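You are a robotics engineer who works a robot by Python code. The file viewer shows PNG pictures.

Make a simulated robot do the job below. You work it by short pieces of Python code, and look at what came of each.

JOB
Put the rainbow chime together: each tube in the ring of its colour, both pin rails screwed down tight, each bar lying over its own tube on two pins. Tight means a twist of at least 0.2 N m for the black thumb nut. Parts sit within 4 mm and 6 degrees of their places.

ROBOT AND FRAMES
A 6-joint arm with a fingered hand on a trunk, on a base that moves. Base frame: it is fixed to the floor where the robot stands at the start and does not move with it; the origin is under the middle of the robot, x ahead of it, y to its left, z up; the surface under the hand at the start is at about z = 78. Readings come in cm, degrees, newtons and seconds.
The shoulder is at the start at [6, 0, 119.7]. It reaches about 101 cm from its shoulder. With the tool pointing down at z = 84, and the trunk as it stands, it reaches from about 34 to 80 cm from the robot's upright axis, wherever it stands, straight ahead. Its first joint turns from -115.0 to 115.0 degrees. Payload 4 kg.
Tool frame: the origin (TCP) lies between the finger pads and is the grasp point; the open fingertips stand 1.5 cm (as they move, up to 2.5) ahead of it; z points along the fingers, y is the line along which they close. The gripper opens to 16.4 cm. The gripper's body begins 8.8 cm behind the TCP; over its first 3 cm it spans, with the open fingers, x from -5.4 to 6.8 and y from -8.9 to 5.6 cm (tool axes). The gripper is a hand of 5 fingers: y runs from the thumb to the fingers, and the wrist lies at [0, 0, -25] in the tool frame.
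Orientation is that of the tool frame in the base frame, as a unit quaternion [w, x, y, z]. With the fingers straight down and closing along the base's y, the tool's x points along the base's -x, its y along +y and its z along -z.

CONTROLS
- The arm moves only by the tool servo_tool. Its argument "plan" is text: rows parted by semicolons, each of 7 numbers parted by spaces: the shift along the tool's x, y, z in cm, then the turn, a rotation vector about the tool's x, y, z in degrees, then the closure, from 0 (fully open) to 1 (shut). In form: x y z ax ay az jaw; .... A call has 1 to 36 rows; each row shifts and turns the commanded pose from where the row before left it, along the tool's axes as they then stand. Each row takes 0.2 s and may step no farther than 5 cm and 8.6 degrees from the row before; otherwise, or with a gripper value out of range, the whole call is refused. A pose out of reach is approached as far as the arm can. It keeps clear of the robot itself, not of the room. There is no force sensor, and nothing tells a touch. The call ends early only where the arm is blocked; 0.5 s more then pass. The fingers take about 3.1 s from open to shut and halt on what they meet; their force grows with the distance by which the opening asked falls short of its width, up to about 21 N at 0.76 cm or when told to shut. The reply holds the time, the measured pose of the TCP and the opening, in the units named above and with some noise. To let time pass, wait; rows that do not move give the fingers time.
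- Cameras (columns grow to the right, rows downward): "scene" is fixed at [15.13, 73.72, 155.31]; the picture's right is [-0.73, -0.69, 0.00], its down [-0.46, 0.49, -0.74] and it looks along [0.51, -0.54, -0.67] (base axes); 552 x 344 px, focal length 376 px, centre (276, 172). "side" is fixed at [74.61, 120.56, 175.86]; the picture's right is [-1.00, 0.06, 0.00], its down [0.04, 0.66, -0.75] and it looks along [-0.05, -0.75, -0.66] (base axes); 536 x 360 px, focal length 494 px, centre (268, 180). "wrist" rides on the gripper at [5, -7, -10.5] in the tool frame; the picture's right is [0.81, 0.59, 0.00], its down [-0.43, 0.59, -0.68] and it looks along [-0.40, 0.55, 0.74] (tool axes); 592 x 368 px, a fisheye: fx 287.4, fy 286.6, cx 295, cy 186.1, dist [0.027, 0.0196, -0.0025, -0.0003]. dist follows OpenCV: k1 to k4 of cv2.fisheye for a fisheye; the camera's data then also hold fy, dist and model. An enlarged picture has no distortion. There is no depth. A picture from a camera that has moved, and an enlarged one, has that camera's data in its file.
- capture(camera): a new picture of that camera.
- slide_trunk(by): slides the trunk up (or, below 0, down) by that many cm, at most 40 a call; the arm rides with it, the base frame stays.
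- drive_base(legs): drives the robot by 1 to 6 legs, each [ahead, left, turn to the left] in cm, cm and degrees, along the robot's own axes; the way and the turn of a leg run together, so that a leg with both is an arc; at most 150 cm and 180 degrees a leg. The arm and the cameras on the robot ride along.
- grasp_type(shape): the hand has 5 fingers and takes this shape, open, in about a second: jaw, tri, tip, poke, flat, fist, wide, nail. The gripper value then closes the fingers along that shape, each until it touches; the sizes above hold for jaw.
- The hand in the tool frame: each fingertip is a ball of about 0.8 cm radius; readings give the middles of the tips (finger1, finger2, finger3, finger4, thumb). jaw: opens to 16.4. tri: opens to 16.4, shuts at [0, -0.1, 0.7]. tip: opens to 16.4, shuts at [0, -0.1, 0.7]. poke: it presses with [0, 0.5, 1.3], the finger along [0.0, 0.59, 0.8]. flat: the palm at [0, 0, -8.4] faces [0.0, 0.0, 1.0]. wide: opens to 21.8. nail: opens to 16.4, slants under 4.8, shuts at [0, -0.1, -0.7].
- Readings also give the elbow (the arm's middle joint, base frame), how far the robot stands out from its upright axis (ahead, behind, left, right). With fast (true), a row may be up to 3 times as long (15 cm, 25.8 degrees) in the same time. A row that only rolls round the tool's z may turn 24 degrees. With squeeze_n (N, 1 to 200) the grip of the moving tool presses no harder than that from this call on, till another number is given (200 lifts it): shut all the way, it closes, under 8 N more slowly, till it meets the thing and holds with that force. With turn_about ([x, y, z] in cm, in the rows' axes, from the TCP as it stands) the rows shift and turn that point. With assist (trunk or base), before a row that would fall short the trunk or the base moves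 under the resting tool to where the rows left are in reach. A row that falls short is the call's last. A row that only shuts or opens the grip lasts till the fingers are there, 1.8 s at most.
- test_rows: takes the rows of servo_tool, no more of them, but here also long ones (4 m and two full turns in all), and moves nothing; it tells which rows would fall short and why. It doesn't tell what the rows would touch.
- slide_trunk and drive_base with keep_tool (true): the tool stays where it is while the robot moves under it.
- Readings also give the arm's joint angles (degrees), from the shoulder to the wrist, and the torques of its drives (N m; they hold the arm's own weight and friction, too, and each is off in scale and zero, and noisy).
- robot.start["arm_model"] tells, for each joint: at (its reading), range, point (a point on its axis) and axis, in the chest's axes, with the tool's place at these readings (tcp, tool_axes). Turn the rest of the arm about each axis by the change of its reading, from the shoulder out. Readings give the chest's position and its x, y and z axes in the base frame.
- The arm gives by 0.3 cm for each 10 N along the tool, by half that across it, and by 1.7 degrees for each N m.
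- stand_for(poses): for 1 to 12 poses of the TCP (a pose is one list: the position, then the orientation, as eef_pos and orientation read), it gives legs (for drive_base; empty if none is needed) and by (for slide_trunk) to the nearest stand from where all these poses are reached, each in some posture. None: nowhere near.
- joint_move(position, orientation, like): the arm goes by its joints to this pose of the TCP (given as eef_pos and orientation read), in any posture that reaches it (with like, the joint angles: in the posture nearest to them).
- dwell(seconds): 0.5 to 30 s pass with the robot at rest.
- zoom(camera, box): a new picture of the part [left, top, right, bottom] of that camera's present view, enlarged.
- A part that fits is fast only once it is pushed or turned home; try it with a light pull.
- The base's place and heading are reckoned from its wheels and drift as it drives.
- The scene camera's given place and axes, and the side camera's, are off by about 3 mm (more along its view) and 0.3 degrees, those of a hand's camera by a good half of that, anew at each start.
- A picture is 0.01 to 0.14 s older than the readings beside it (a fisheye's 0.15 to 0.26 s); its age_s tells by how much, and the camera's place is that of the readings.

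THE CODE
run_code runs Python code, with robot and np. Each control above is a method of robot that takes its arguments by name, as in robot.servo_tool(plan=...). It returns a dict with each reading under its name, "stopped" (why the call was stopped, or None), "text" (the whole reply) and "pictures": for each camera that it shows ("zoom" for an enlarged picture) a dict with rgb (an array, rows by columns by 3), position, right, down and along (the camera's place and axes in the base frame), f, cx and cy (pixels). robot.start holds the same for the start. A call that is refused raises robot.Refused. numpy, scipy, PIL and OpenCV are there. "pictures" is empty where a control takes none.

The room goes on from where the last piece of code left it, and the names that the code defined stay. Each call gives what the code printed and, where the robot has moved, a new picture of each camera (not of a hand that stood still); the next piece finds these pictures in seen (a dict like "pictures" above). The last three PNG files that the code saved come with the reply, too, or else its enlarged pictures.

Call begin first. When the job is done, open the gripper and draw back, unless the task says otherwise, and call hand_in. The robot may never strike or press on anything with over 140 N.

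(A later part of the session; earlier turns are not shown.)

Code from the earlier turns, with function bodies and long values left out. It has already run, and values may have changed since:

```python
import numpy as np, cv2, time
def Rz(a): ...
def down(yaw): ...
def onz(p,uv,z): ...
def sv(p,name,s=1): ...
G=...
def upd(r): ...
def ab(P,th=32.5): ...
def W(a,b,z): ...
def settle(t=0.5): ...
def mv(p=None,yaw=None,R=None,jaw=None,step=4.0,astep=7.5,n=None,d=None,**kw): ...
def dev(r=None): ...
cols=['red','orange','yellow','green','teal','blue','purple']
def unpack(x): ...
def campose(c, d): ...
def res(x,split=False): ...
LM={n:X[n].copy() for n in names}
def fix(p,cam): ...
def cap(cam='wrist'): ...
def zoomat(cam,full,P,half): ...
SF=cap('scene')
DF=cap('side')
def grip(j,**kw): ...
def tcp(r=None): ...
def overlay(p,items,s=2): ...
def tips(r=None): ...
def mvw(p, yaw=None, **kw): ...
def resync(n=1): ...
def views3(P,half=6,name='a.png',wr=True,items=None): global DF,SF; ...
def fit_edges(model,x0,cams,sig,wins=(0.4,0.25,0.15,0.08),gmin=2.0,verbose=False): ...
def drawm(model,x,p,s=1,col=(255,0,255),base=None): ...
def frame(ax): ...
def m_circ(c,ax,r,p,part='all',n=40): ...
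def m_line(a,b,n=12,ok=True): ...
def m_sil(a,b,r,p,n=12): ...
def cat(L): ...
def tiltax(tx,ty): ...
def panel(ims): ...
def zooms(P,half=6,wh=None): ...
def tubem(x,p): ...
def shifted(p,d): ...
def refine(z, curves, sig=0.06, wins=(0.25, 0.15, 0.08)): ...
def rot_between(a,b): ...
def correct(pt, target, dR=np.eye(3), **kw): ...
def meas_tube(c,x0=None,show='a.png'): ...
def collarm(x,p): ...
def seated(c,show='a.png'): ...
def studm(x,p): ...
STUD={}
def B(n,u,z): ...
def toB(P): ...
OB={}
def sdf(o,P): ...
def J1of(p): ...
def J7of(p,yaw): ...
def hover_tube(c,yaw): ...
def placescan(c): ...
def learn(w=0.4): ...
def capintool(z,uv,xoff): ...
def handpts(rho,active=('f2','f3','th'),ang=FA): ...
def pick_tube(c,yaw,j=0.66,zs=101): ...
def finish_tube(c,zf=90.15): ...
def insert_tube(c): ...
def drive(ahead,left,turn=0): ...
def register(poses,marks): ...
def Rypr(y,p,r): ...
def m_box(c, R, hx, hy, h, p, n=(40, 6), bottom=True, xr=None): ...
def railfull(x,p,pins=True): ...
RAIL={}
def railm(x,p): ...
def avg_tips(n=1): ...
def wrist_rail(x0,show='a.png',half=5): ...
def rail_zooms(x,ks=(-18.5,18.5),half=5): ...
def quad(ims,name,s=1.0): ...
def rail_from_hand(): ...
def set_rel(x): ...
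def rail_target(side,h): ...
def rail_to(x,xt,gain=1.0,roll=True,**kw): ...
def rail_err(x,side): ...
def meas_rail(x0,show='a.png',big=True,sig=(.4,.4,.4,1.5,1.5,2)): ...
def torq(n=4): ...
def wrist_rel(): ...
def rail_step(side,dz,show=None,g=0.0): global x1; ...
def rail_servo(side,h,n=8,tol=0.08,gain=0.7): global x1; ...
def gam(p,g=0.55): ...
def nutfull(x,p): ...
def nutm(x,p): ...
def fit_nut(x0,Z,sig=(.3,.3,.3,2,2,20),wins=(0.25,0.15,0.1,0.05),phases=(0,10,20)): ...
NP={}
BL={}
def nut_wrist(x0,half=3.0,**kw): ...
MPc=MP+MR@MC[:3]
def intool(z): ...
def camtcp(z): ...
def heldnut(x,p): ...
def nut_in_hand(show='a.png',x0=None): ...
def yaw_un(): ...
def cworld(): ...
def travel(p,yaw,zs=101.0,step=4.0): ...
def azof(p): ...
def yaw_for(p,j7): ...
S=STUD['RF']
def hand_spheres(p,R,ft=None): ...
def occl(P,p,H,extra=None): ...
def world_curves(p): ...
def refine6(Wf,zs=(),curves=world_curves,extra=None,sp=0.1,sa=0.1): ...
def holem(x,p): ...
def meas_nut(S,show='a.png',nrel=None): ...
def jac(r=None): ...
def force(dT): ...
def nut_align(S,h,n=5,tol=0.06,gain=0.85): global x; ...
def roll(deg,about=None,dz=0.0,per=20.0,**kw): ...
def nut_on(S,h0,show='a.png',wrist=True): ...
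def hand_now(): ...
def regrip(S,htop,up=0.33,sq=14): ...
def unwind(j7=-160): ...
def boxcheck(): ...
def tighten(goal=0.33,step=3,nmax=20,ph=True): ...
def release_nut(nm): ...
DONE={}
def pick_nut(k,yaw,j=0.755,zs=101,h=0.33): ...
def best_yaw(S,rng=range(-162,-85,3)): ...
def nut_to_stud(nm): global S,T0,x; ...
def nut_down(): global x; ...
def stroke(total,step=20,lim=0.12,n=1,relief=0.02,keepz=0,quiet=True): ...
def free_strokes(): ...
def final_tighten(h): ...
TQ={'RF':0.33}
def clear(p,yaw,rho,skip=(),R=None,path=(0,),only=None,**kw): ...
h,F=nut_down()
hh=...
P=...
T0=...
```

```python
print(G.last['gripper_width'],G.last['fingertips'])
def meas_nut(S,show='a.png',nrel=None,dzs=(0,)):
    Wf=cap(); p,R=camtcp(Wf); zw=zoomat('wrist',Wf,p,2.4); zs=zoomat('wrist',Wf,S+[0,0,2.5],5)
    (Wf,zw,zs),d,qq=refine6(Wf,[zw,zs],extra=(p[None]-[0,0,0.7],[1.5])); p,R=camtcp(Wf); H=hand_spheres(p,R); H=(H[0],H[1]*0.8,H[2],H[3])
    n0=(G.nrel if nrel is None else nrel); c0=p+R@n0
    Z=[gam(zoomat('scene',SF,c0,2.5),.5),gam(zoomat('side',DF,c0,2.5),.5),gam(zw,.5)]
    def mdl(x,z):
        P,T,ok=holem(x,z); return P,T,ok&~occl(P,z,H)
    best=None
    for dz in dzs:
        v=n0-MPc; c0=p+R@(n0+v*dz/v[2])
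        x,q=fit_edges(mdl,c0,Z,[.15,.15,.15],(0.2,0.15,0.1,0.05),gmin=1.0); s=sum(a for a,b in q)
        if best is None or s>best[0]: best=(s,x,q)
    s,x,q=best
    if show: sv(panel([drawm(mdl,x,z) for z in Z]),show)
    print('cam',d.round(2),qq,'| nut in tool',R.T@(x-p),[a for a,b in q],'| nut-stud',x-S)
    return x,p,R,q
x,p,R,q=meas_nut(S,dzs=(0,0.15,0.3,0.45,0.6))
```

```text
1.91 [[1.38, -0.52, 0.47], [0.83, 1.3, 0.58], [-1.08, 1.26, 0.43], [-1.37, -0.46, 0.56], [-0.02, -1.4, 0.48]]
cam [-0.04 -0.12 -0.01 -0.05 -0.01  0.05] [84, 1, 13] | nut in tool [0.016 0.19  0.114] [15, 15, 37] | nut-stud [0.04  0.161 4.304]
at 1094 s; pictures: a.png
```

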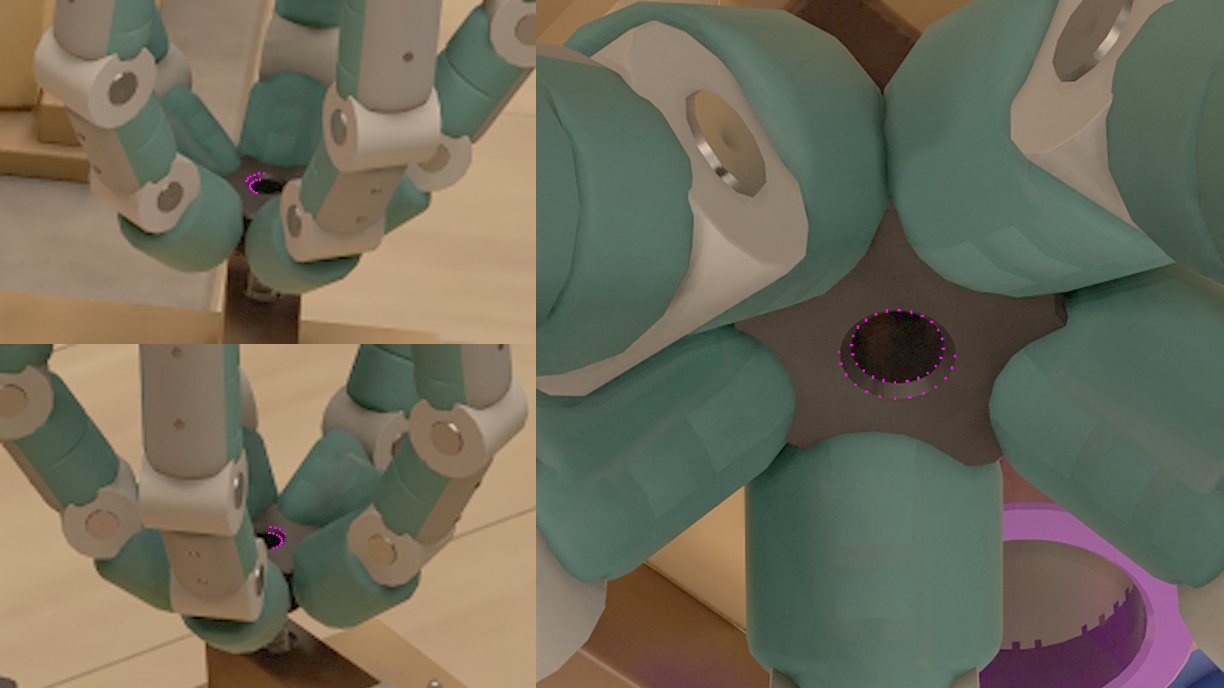

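```python
G.nrel=R.T@(x-p); e=x-S
mv(d=(-e[0],-e[1],0.05)); settle(); x,p,R,q=meas_nut(S,dzs=(-0.15,0,0.15)); G.nrel=R.T@(x-p)
def nut_down():
    global x
    for k in range(10):
        e=x-S; mv(d=(-0.6*e[0],-0.6*e[1],-0.22 if e[2]>3.7 else -0.12)); T=torq(2); F=force(T-T0)
        x,p,R,q=meas_nut(S,dzs=(-0.15,0,0.15)); G.nrel=R.T@(x-p); print('   F',F.round(1))
        if F[2]>2.0 or np.linalg.norm(F)>7: break
    return x[2]-S[2],F
h,F=nut_down(); print(h,F,G.last['fingertips'])
```

```text
cam [ 0.01 -0.04 -0.01 -0.04 -0.02  0.02] [89, 2, 15] | nut in tool [0.012 0.219 0.119] [16, 15, 37] | nut-stud [-0.04   0.091  4.337]
cam [-0.12 -0.1  -0.02 -0.06  0.    0.07] [92, 1, 17] | nut in tool [-0.002  0.241  0.139] [17, 15, 37] | nut-stud [0.023 0.007 4.076]
   F [ 0.9  1.  -1. ]
cam [-0.03 -0.06 -0.05 -0.04  0.02 -0.03] [69, 2, 14] | nut in tool [0.051 0.213 0.163] [19, 15, 33] | nut-stud [ 0.019 -0.05   3.876]
   F [ 0.7  1.  -0.7]
cam [ 0.08 -0.17  0.03 -0.04 -0.03  0.04] [74, 2, 14] | nut in tool [0.052 0.204 0.158] [20, 15, 32] | nut-stud [0.009 0.052 3.695]
   F [ 0.8  0.7 -0.6]
cam [-0.01 -0.12  0.01 -0.05 -0.02  0.07] [67, 0, 15] | nut in tool [0.078 0.181 0.196] [19, 18, 29] | nut-stud [-0.013 -0.01   3.472]
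   F [ 0.5  0.2 -1.2]
cam [-0.01 -0.12  0.01 -0.05 -0.02  0.07] [69, 0, 15] | nut in tool [0.07  0.181 0.167] [20, 18, 33] | nut-stud [-0.011 -0.016  3.476]
   F [0.6 1.4 1. ]
cam [-0.03 -0.03 -0.05 -0.06 -0.    0.05] [66, 1, 13] | nut in tool [0.039 0.226 0.169] [16, 15, 33] | nut-stud [-0.016 -0.016  3.469]
   F [0.6 1.3 2.8]
3.469176774025115 [0.581 1.286 2.763] [[1.32, -0.57, 0.49], [0.88, 1.34, 0.52], [-0.97, 1.09, 0.51], [-1.39, -0.28, 0.46], [0.03, -1.28, 0.47]]
at 1105 s; pictures: scene, wrist, side, a.png
```

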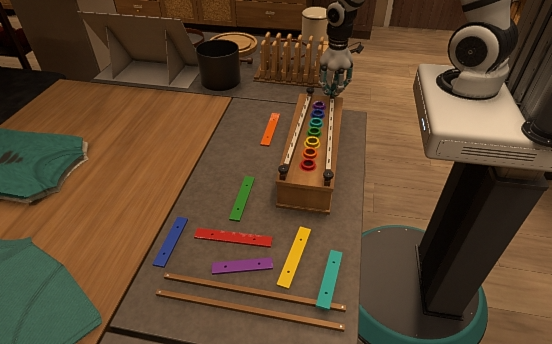

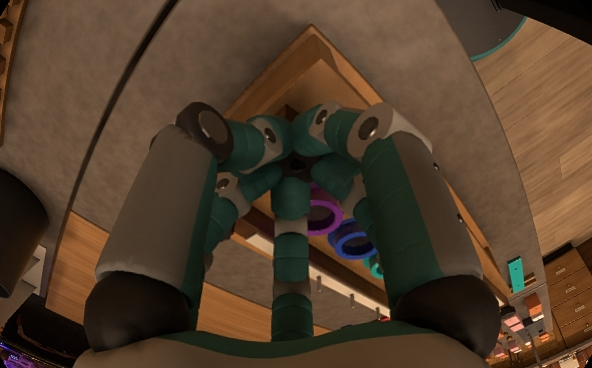

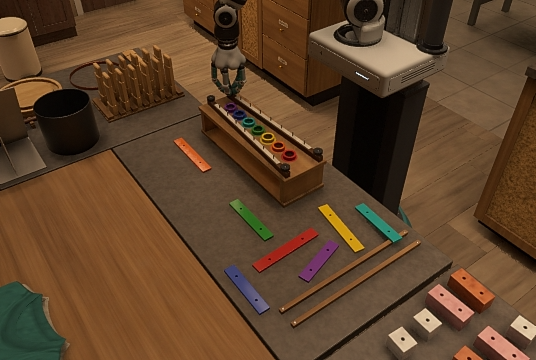

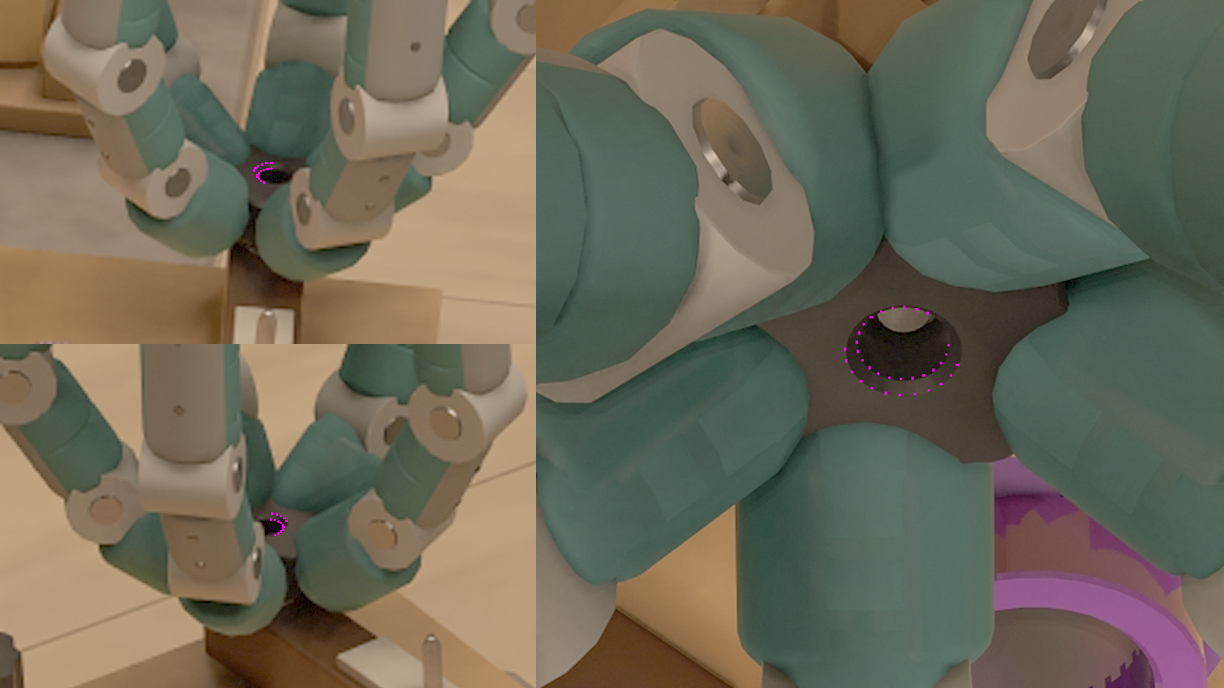

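```python
unwind(); xs=nut_on(S,3.45); h=xs[2]-S[2]
regrip(S,h,sq=14); print(G.last['fingertips'])
mv(d=(0,0,-0.12)); d,t7=stroke(320,40,keepz=160)
for k in range(2):
    assert abs(t7)<0.12
    unwind(); xs=nut_on(S,h-0.09); h2=xs[2]-S[2]; assert h2<h-0.04, 'no advance'; h=h2
    regrip(S,h,sq=16); d,t7=stroke(320,40)
if abs(t7)<0.12:
    unwind(); xs=nut_on(S,h-0.09); hh=xs[2]-S[2]
```

```text
nut-stud [-0.014 -0.007  3.433] tilt [-1.169  0.63 ] phase 24.2 [77, 104, 121]
hand-target [ 0.04 -0.01 -0.06] T0 [ -0.43 -14.63  -0.1   -5.37  -0.1    0.07   0.08]
closed 2.01 F [-0.6 -0.5 -1. ] T7 0.030 about [0.04 0.14 0.  ]
[[1.65, -0.69, 0.58], [1.1, 1.49, 0.72], [-1.15, 1.55, 0.69], [-1.63, -0.46, 0.58], [-0.01, -1.74, 0.53]]
 stroke 320 J7 160.3 T7 [0.06, -0.02, -0.04, 0.0, -0.02, 0.02, -0.03, -0.02] max F 3.7
nut-stud [-0.018  0.     3.352] tilt [-1.154  0.682] phase 4.6 [86, 117, 125]
hand-target [ 0.03 -0.06 -0.  ] T0 [ -0.39 -14.73  -0.1   -5.36  -0.07   0.06   0.08]
closed 2.03 F [-0.4 -0.4 -1.3] T7 -0.033 about [-0.01  0.15  0.  ]
 stroke 320 J7 160.0 T7 [-0.0, 0.01, -0.04, 0.01, 0.05, -0.01, -0.0, -0.0] max F 4.6
nut-stud [-0.022 -0.006  3.265] tilt [-1.45   0.366] phase 14.8 [78, 122, 124]
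hand-target [-0.04  0.01 -0.01] T0 [ -0.37 -14.71  -0.1   -5.34  -0.08   0.08   0.08]
closed 1.96 F [-0.7 -0.5 -1.3] T7 0.007 about [0.03 0.06 0.  ]
 stroke 320 J7 160.2 T7 [0.01, -0.02, -0.02, -0.03, -0.0, 0.06, 0.01, 0.01] max F 4.6
nut-stud [-0.028  0.006  3.183] tilt [-1.268  0.395] phase 24.8 [92, 124, 115]
at 1190 s; pictures: scene, wrist, side, a.png
```

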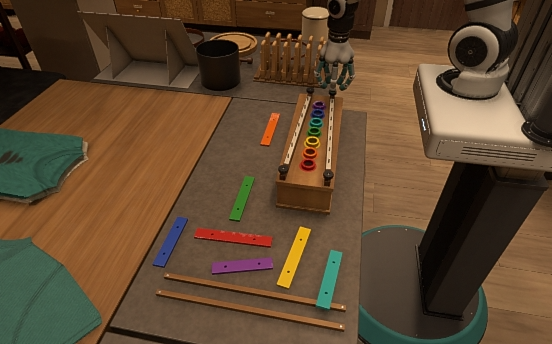

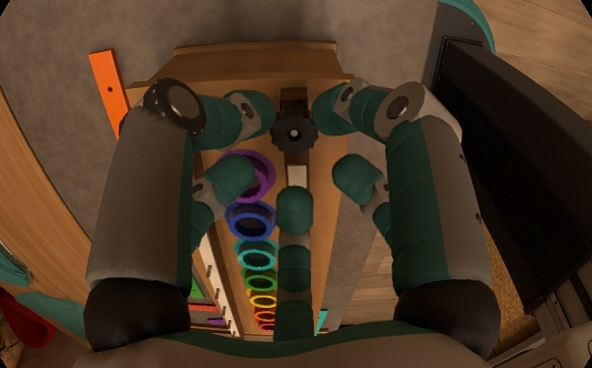

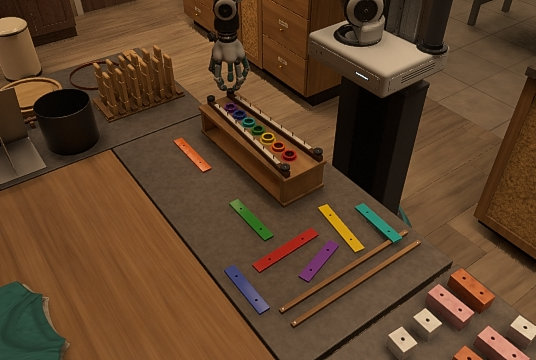

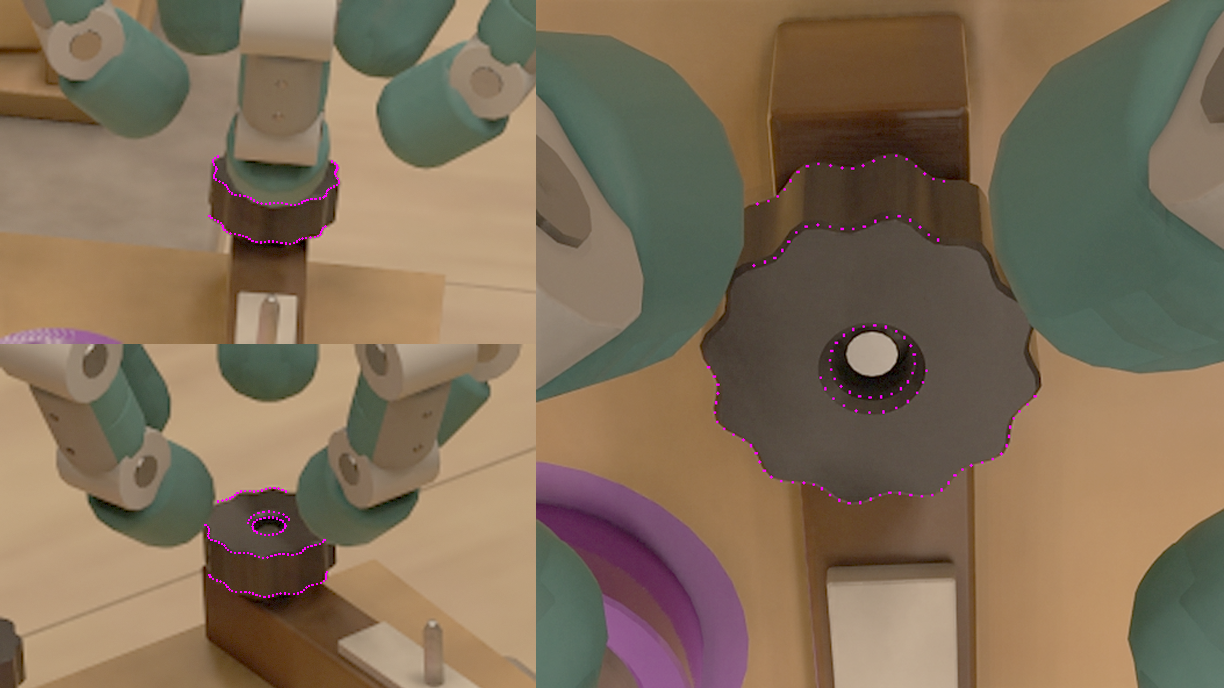

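```python
TQ['PN']=final_tighten(hh)
if TQ['PN']>0.29:
    DONE['PN']=release_nut('PN'); mv(d=(0,0,8)); learn()
    travel(W(86,-50,104),-30); settle()
    for s in 'FN':
        x1,q=meas_rail(RAIL[s],'a.png' if s=='F' else None,big=False); print(s,x1,x1-RAIL[s],rail_err(x1,s).ravel(),q); RAIL[s]=x1
print(TQ)
```

```text
hand-target [ 0.02 -0.07 -0.02] T0 [ -0.38 -14.74  -0.08  -5.35  -0.09   0.08   0.08]
closed 2.11 F [ 0.5 -1.9 -1.8] T7 0.000 about [-0.02  0.14  0.  ]
 stroke 165 J7 5.1 T7 [0.0, -0.0, -0.02, -0.01, -0.03, -0.01, -0.02, -0.01, 0.06, 0.09, 0.12] max F 4.1
 J7 11.3 T7 0.167 F [3.3 0.3 2. ] yawlag 0.05 phase in hand 19.4
 J7 17.1 T7 0.145 F [ 0.7  0.1 -0.9] yawlag 0.32 phase in hand 18.8
 J7 23.3 T7 0.193 F [ 0.8 -0.1  1.7] yawlag 0.15 phase in hand 20.9
 J7 28.5 T7 0.218 F [ 0.7 -0.1  2.2] yawlag 0.08 phase in hand 20.7
 J7 34.5 T7 0.218 F [ 0.6 -0.   2. ] yawlag 0.33 phase in hand 20.5
 J7 40.5 T7 0.258 F [ 2.  -2.4 -0.5] yawlag 0.49 phase in hand 21.3
 J7 47.0 T7 0.215 F [-1.6  0.6 -1.2] yawlag 0.27 phase in hand 20.4
 J7 53.2 T7 0.167 F [-2.6 -1.9 -0.8] yawlag 0.07 phase in hand 19.5
 J7 60.2 T7 0.038 F [-3.5  6.3  1.2] yawlag -0.38 phase in hand 26.3
 J7 66.0 T7 -0.040 F [-3.1  5.4  1.6] yawlag 0.19 phase in hand 15.3
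 J7 72.0 T7 0.123 F [-1.2  3.2  1.2] yawlag 0.12 phase in hand 10.9
 J7 77.6 T7 0.285 F [-0.2  3.7  1.2] yawlag 0.22 phase in hand 17.6
 J7 82.9 T7 0.332 F [ 1.5  1.5 -1.7] yawlag 0.59 phase in hand 14.3
held torque 0.322
after release T7 0.000
nut-stud [-0.017 -0.017  3.127] tilt [0.059 0.478] phase 25.4 [161, 116, 130]
box [array([0.03, 0.  ]), [29, 29], array([-0.01, -0.01]), [20, 14]]
F [ 74.027   2.49   90.237 120.137  -0.004   0.093] [ 0.019 -0.018 -0.01  -0.061 -0.003 -0.031] [-0.013 -0.123 -0.022 -0.109 -0.109 -0.025] [94, 86, 94, 105, 172, 157, 198, 175]
N [ 66.081  -2.598  90.236 125.755   0.007   0.907] [ 0.015 -0.019 -0.006 -0.077  0.001  0.331] [ 0.076 -0.039 -0.026 -0.091 -0.036 -0.022] [93, 72, 99, 109, 168, 148, 204, 189]
{'RF': 0.33, 'PF': np.float64(0.3233333333333333), 'RN': np.float64(0.3416666666666666), 'PN': np.float64(0.32166666666666666)}
at 1272 s; pictures: scene, wrist, side, b.png, a.png
```

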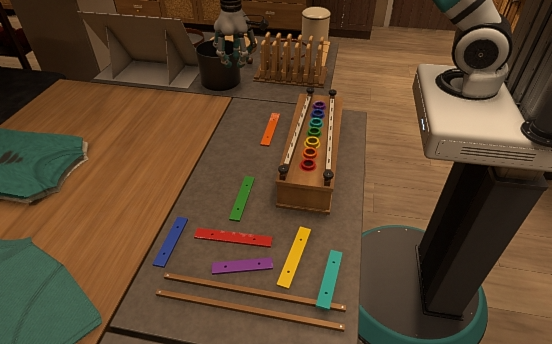

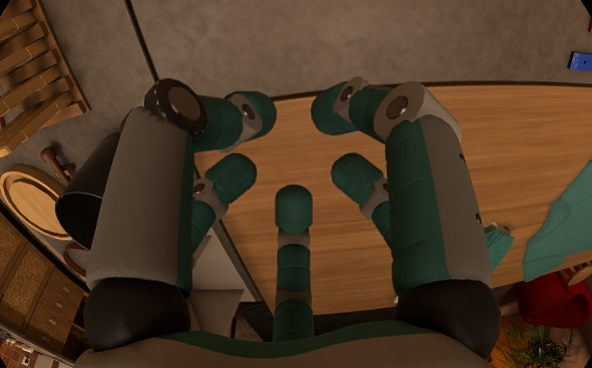

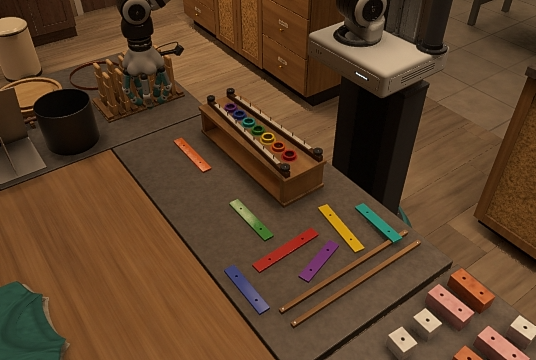

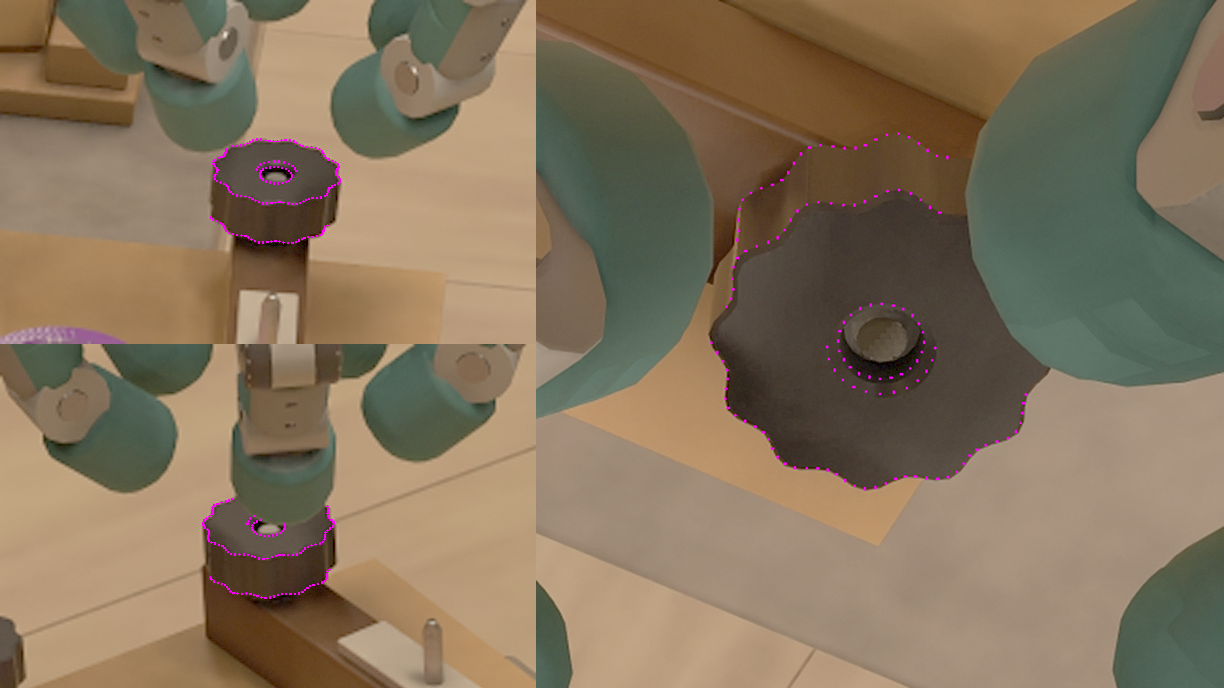

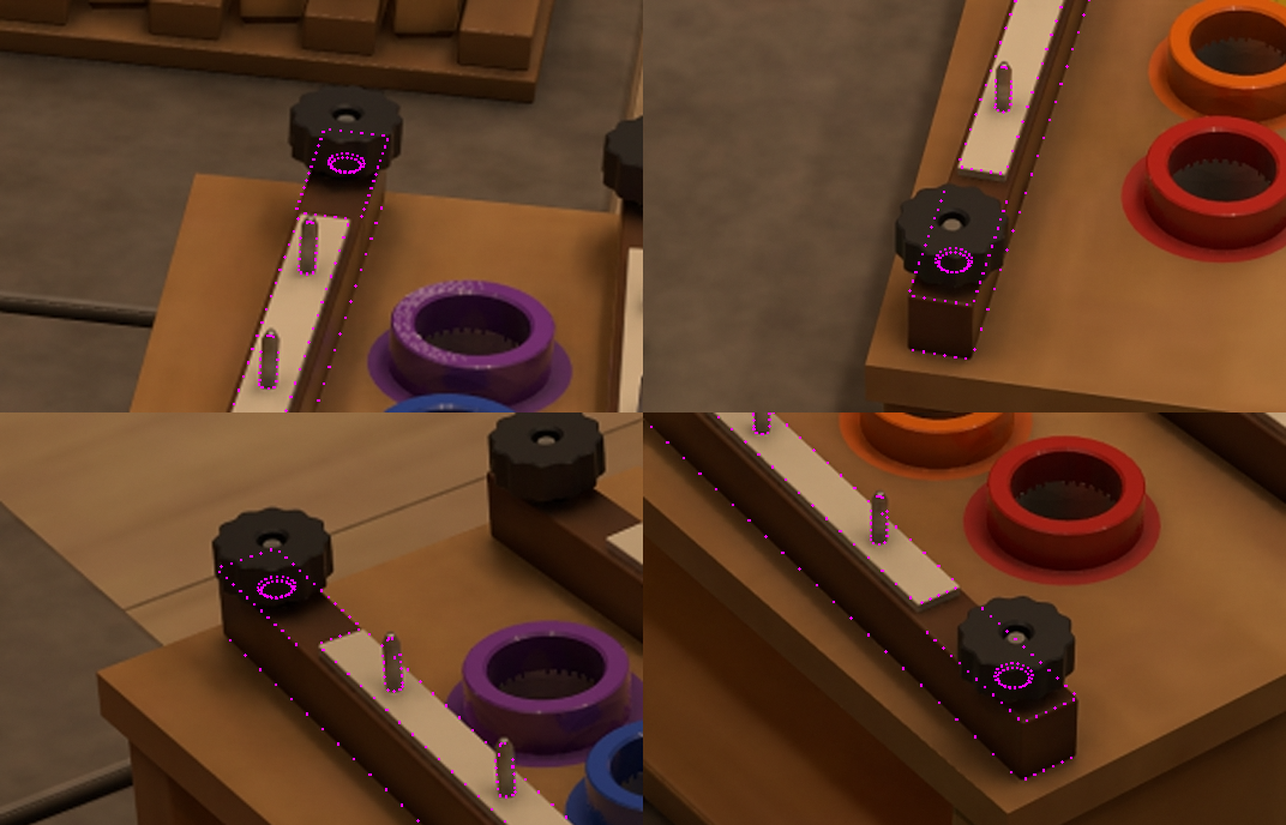

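```python
def verify_nut(nm,goal=0.29,j7=-60):
    global S
    S=STUD[nm]; grip(0.76); travel(S+[0,0,3.13+2.9],yaw_for(S,j7),zs=99); settle(); learn()
    a=nut_on(S,3.13,None); regrip(S,3.13,up=0.28,sq=21)
    h=tighten(goal=goal,step=2,nmax=14,ph=False); T=torq(4); t=(T-G.T0)[6]; print('held %.3f'%t,G.last['fingertips'])
    grip(0.76); settle(); mv(d=(0,0,2.9),step=0.8); settle(); b=nut_on(S,3.13,'a.png')
    print('nut turned by %.1f deg'%(-((b[5]-a[5]+15)%30-15))); return t
verify_nut('PN')
```

```text
nut-stud [ 0.002 -0.014  3.126] tilt [-0.763  0.429] phase 26.0 [132, 94, 116]
hand-target [ 0.04 -0.05 -0.02] T0 [ -0.42 -14.66  -0.11  -5.24  -0.06   0.13   0.08]
closed 2.27 F [-0.3  1.1 -1.6] T7 -0.010 about [0.09 0.12 0.  ]
 J7 -58.7 T7 0.008 F [-0.3  0.6 -0.8] yawlag 0.25 phase in hand 0.0
 J7 -56.1 T7 0.110 F [-1.7 -1.4 -3.7] yawlag 0.11 phase in hand 0.0
 J7 -54.6 T7 0.198 F [ 1.1 -2.8 -1.1] yawlag 0.29 phase in hand 0.0
 J7 -53.5 T7 0.312 F [-0.1 -0.4 -0.9] yawlag 0.48 phase in hand 0.0
held 0.323 [[1.67, -0.47, 0.73], [1.15, 1.48, 0.6], [-0.98, 1.51, 0.6], [-1.76, -0.6, 0.46], [0.05, -1.67, 0.43]]
nut-stud [ 0.004 -0.039  3.112] tilt [0.059 0.62 ] phase 23.6 [129, 94, 108]
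nut turned by 2.5 deg
at 1299 s; pictures: scene, wrist, side, a.png
```

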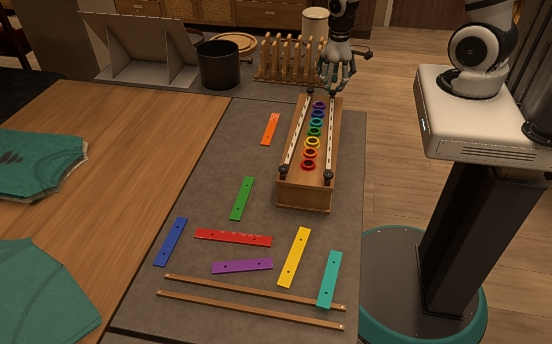

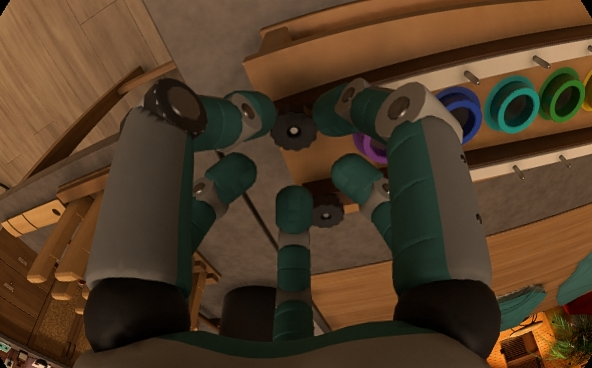

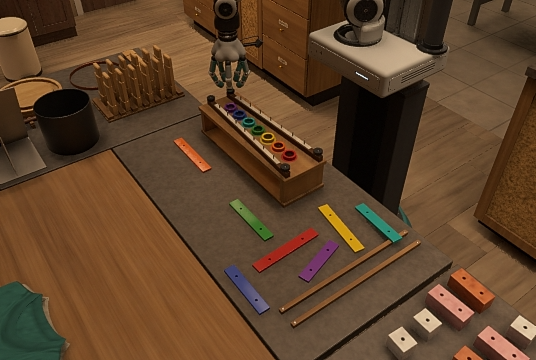

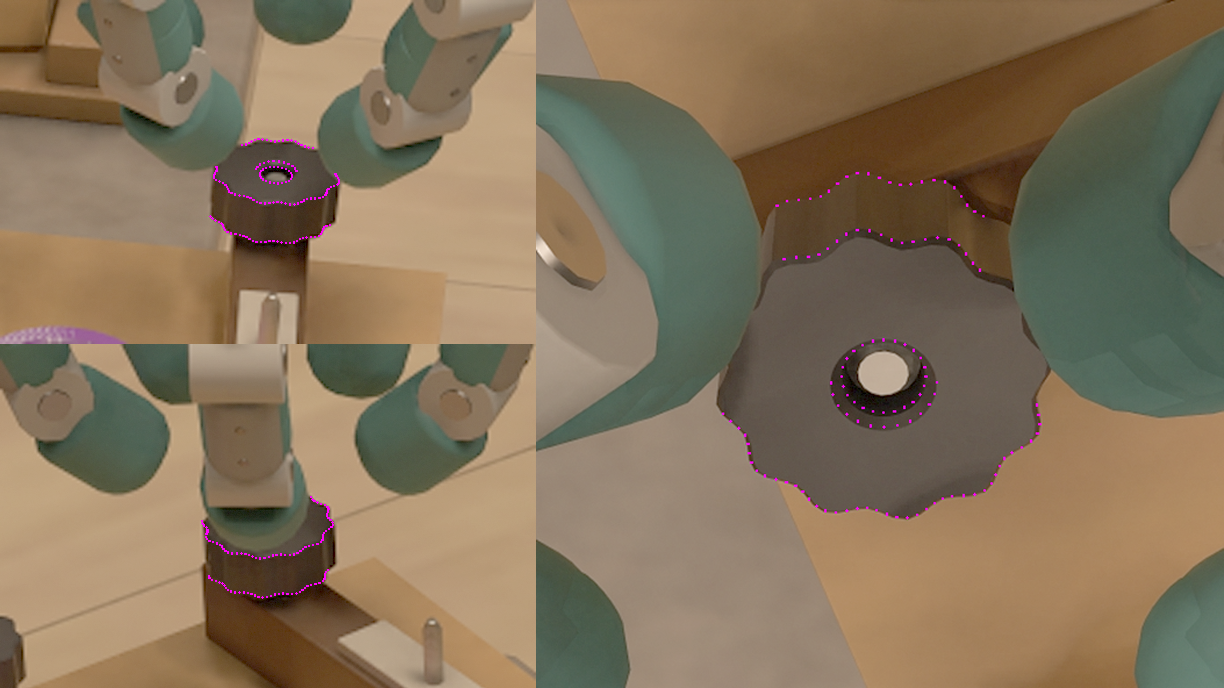

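```python
mv(d=(0,0,8)); travel(W(80,-32,100),33); grip(0.0)
r=upd(robot.grasp_type(shape='nail')); G.jaw=0.0; print(r['fingertips'],r['gripper_width'])
ims=[]
for j in (0.5,0.65,0.7,0.75,0.8,0.85):
    grip(j,squeeze_n=10); r=settle(); print(j,r['gripper_width'],r['fingertips'])
    if j in (0.7,0.8):
        P=tcp()[0]; ims.append(np.hstack([zoomat('scene',SF,P+[0,0,3],9)['rgb'][:344,:536],zoomat('side',DF,P+[0,0,3],9)['rgb'][:344,:536]]))
        if j==0.8: sv(cap(),'b.png',2)
sv(np.vstack(ims),'a.png',1.3)
```

```text
[[10.96, -3.64, -0.79], [5.29, 7.3, 0.73], [-5.33, 7.31, 0.7], [-10.85, -3.53, -0.88], [0.02, -9.04, 0.6]] 16.4
0.5 8.15 [[11.16, -3.64, -1.2], [2.87, 3.97, 0.67], [-2.92, 3.97, 0.71], [-10.94, -3.51, -0.7], [-0.07, -4.93, 0.69]]
0.65 5.74 [[11.2, -3.61, -0.91], [2.1, 2.97, -0.15], [-2.2, 2.84, -0.29], [-11.07, -3.67, -0.9], [-0.06, -3.74, -0.22]]
0.7 4.96 [[11.07, -3.54, -0.98], [1.84, 2.65, -0.68], [-1.96, 2.72, -0.69], [-11.11, -3.58, -0.86], [-0.02, -3.14, -0.72]]
0.75 4.14 [[11.04, -3.65, -0.9], [1.75, 2.31, -0.91], [-1.73, 2.35, -0.79], [-11.36, -3.7, -1.1], [-0.01, -2.91, -0.69]]
0.8 3.26 [[11.3, -3.71, -1.12], [1.38, 1.99, -0.69], [-1.4, 1.84, -0.82], [-11.31, -3.68, -1.15], [-0.06, -2.37, -0.71]]
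0.85 2.41 [[11.07, -3.55, -0.87], [1.2, 1.61, -0.75], [-1.2, 1.6, -0.66], [-11.28, -3.69, -1.1], [-0.06, -2.05, -0.67]]
at 1320 s; pictures: scene, wrist, side, b.png, a.png
```

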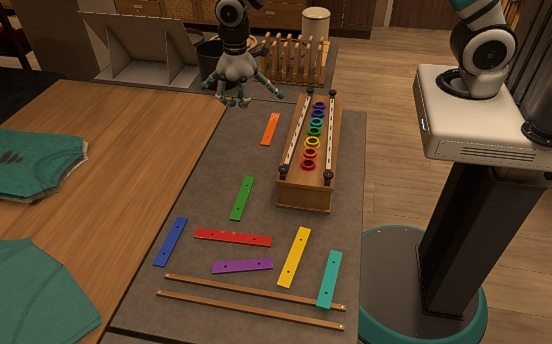

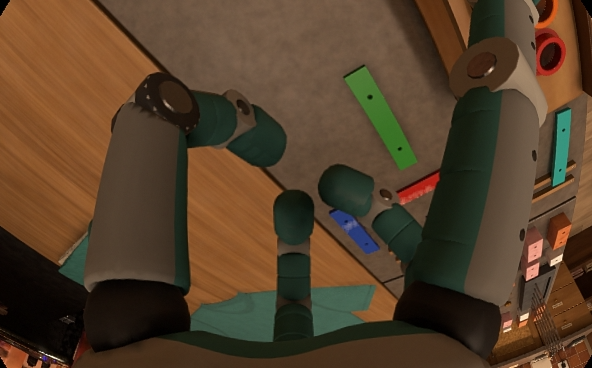

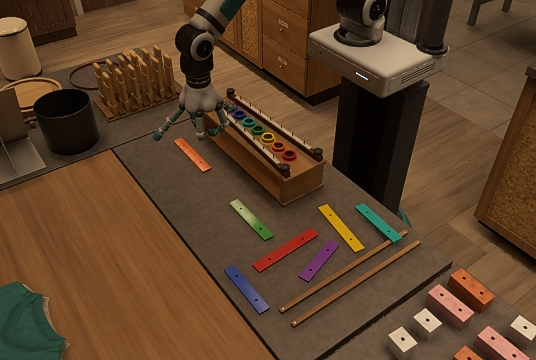

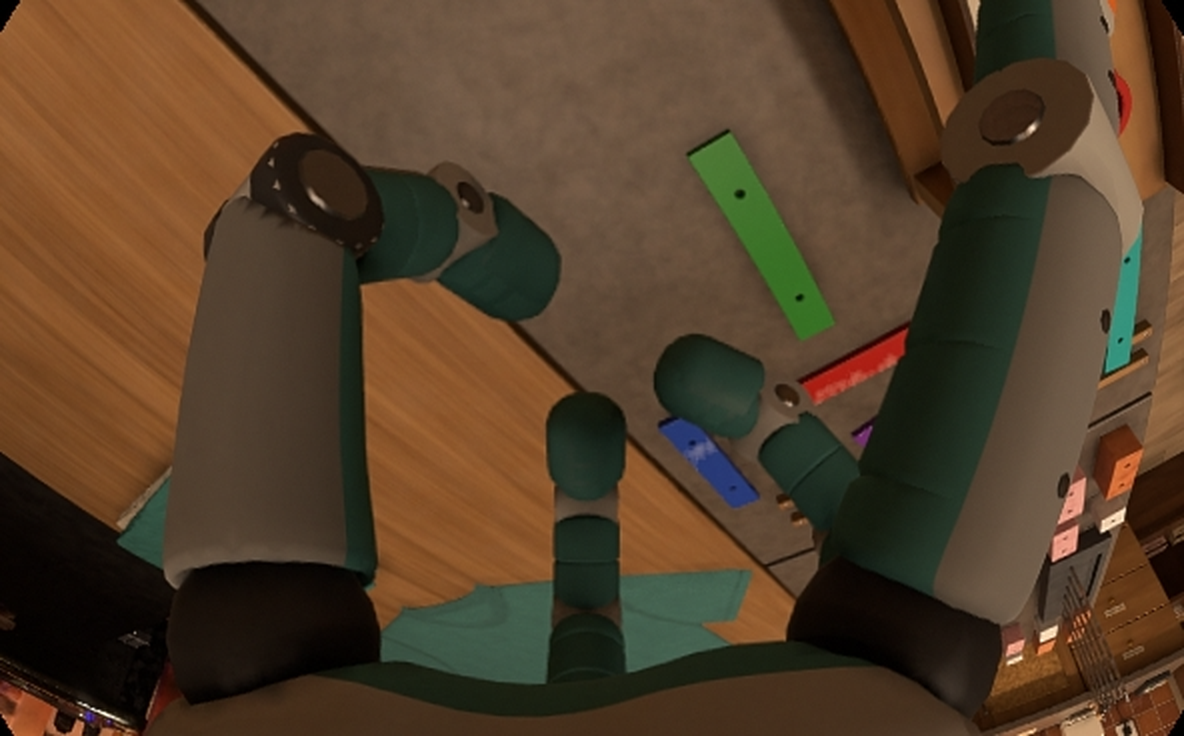

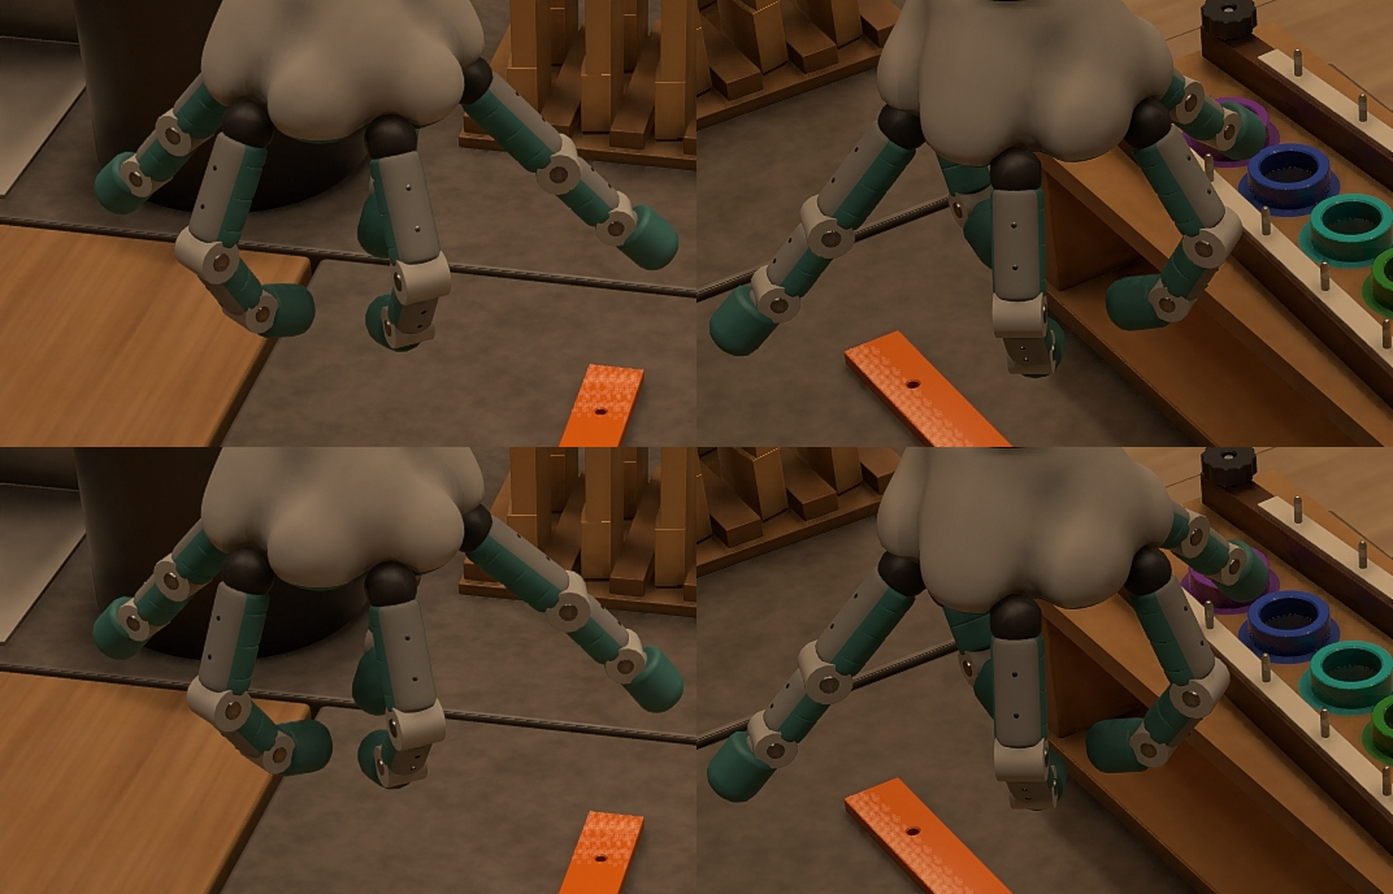

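```python
grip(0.0); r=upd(robot.grasp_type(shape='tri')); G.jaw=0.0; grip(0.68); travel(W(50,-60,108),0); settle()
HS=dict(zip(cols,[11.02,10.52,10.02,9.52,9.02,8.52,8.02]))
def barfull(x,p):
    c=x[:3]; R=Rypr(*x[3:6]); hl,hw,th,hs=x[6:10]; ax=R[:,2]
    L=[m_box(c,R,hl,hw,th,p,(50,10))]
    for s in (1,-1):
        h=c+s*hs*R[:,0]; L.append(m_circ(h,ax,0.37,p,n=16)); L.append(m_circ(h-0.06*ax,ax,0.3,p,n=16))
    return cat(L)
BAR={}; ims=[]
for c in cols:
    A,Bq=LM['bar_%s0'%c],LM['bar_%s1'%c]; d=A-Bq; ctr=(A+Bq)/2+[0,0,0.04]
    x0=[*ctr,np.degrees(np.arctan2(d[1],d[0])),-np.degrees(np.arcsin(d[2]/np.linalg.norm(d))),0,BL[c]/2,1.5,0.7,HS[c]/2]
    Z=[zoomat(cam,F,ctr+k*d*0.45,5.5) for cam,F in (('scene',SF),('side',DF)) for k in (1,-1)]
    x,q=fit_edges(barfull,x0,Z,[.2,.2,.1,1,1 if c=='teal' else .02,2 if c=='teal' else .02,.3,.1,.1,.02],wins=(0.3,0.2,0.1,0.06))
    print(c,x,(x[:2]-ctr[:2]).round(2),[a for a,b in q]); BAR[c]=x
    if c in('teal','red'): ims+=[drawm(barfull,x,z) for z in (Z[0],Z[2])]
quad(ims,'a.png',1.2)
PIN={}
for i,c in enumerate(cols):
    PIN[c]=[RAIL[s][:3]+(3-i)*5.016*Rz(RAIL[s][3])[:,0]+[0,0,0.3] for s in 'FN']; d=PIN[c][0]-PIN[c][1]
    print(c,toB(PIN[c][0]),toB(PIN[c][1]),'gap %.2f vs %.2f'%(np.linalg.norm(d),HS[c]),'yaw %.2f'%np.degrees(np.arctan2(d[1],d[0])))
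```

```text
red [64.618 38.092 78.849 35.254  0.     0.001  9.94   1.472  0.736  5.509] [-0.    0.01] [138, 140, 179, 154]
orange [ 91.053  -2.71   78.826 122.439   0.002  -0.008   9.513   1.475   0.007   5.266] [ 0.   -0.01] [162, 146, 208, 178]
yellow [ 49.483  31.318  78.822 113.724  -0.037  -0.002   9.047   1.478   1.013   5.009] [ 0.01 -0.01] [107, 101, 159, 137]
green [ 73.449  26.755  78.806 122.703   0.043  -0.009   8.585   1.47    0.759   4.761] [ 0.01 -0.01] [150, 135, 181, 140]
teal [ 39.255  30.63   79.496 115.862  -4.718   0.469   8.135   1.476   0.735   4.504] [ 0.01 -0.02] [151, 136, 194, 179]
blue [ 75.271  49.639  78.832 122.225   0.037  -0.015   7.68    1.469   0.768   4.26 ] [-0.01 -0.  ] [155, 137, 164, 148]
purple [56.621 42.176 78.83  49.768  0.     0.003  7.212  1.465  0.756  4.007] [-0.01 -0.  ] [194, 196, 215, 190]
red [ 5.489 14.912  2.057] [-5.421 14.999  2.056] gap 10.91 vs 11.02 yaw 32.68
orange [5.227 9.903 2.057] [-5.192  9.988  2.056] gap 10.42 vs 10.52 yaw 32.66
yellow [4.965 4.894 2.057] [-4.962  4.978  2.056] gap 9.93 vs 10.02 yaw 32.65
green [ 4.702 -0.116  2.057] [-4.733 -0.033  2.056] gap 9.44 vs 9.52 yaw 32.63
teal [ 4.44  -5.125  2.057] [-4.504 -5.044  2.056] gap 8.94 vs 9.02 yaw 32.62
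blue [  4.178 -10.134   2.057] [ -4.274 -10.055   2.056] gap 8.45 vs 8.52 yaw 32.60
purple [  3.916 -15.143   2.057] [ -4.045 -15.065   2.056] gap 7.96 vs 8.02 yaw 32.58
at 1332 s; pictures: scene, wrist, side, a.png
```

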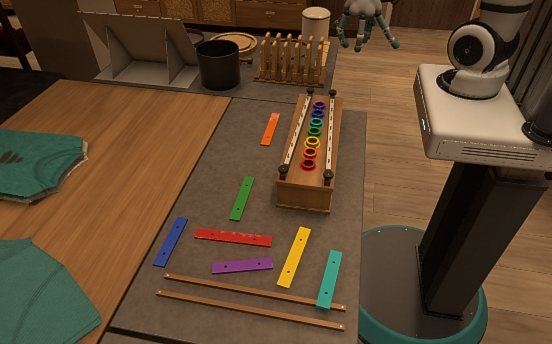

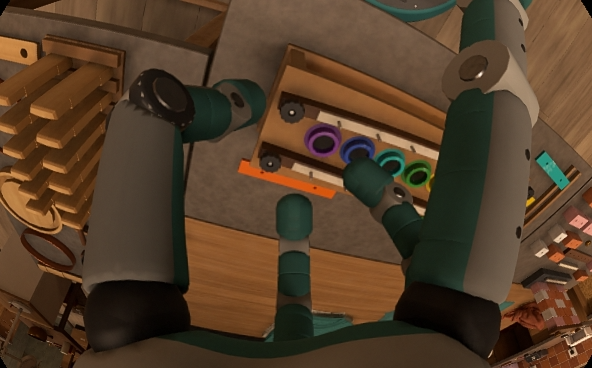

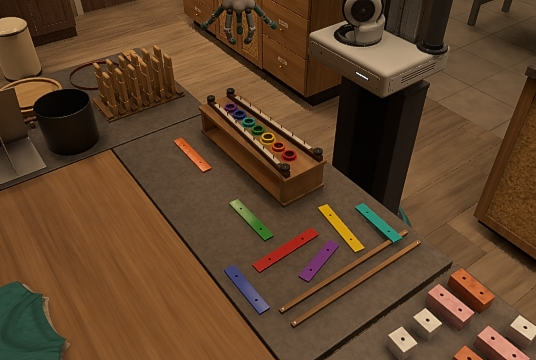

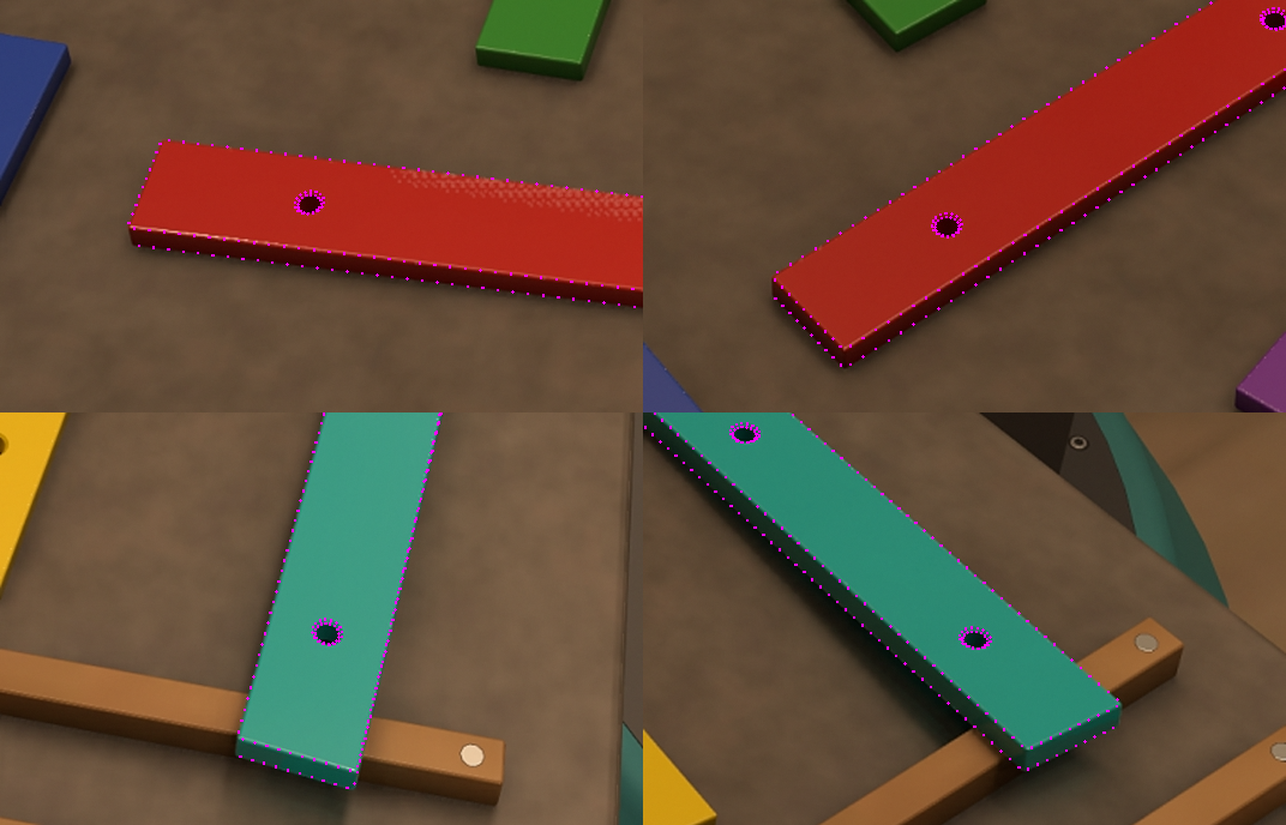

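```python
BD={c:[BAR[c][6],1.475,0.75,HS[c]/2] for c in cols}
for c in cols:
    x=BAR[c]; OB['bar_'+c]=('box',x[:3]-[0,0,0.38],x[3],[x[6]+.03,1.5,0.38 if c!='teal' else 1.0])
for k,(u1,u2) in {'strip1':((167,276),(342,307)),'strip2':((160,293),(342,327))}.items():
    A=onz(SF,np.array(u1)+.5,79.25);Bq=onz(SF,np.array(u2)+.5,79.25); d=A-Bq; print(k,ab(A),ab(Bq))
    OB[k]=('box',(A+Bq)/2-[0,0,0.6],np.degrees(np.arctan2(d[1],d[0])),[np.linalg.norm(d)/2+.8,.7,.6])
gone=[]
for c in cols:
    x=BAR[c]; gone.append('bar_'+c)
    for y in (x[3],x[3]-180,x[3]-360):
        P=x[:3]+[0,0,0.72]+0.27*down(y)[:,1]; j7=azof(P)-90-y
        if abs(j7)>168: continue
        print(c,'yaw %.0f J7 %.0f reach %.1f'%(y,j7,J1of(P)[1]),clear(P,y,[2.3,3.2],skip=gone,path=(0,2,4,6,8,10)))
```

```text
strip1 [86.553 11.781] [46.254 11.582]
strip2 [86.329 16.153] [45.958 16.043]
red yaw 35 J7 -60 reach 62.7 (1.48, 'th', 'bar_green')
red yaw -145 J7 120 reach 62.4 (1.02, 'f4', 'bar_purple')
orange yaw -58 J7 -16 reach 55.1 (-0.06, 'cam', 'box')
orange yaw -238 J7 164 reach 54.6 (2.48, 'f2', 'box')
yellow yaw 114 J7 -126 reach 51.1 (0.44, 'f4', 'strip1')
yellow yaw -66 J7 54 reach 51.5 (-0.1, 'f1', 'strip1')
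green yaw 123 J7 -160 reach 57.1 (3.86, 'f2', 'box')
green yaw -57 J7 20 reach 57.6 (2.56, 'cam', 'box')
teal yaw 116 J7 -117 reach 49.3 (0.12, 'f4', 'strip1')
teal yaw -64 J7 63 reach 49.6 (0.03, 'f1', 'strip2')
blue yaw 122 J7 -151 reach 77.4 (4.49, 'f4', 'strip1')
blue yaw -58 J7 29 reach 77.9 (-0.73, 'f1', 'strip1')
purple yaw 50 J7 -66 reach 63.7 (1.16, 'f3', 'strip1')
purple yaw -130 J7 113 reach 63.5 (-0.7, 'f1', 'strip1')
at 1332 s; pictures: none, as the robot has not moved
```

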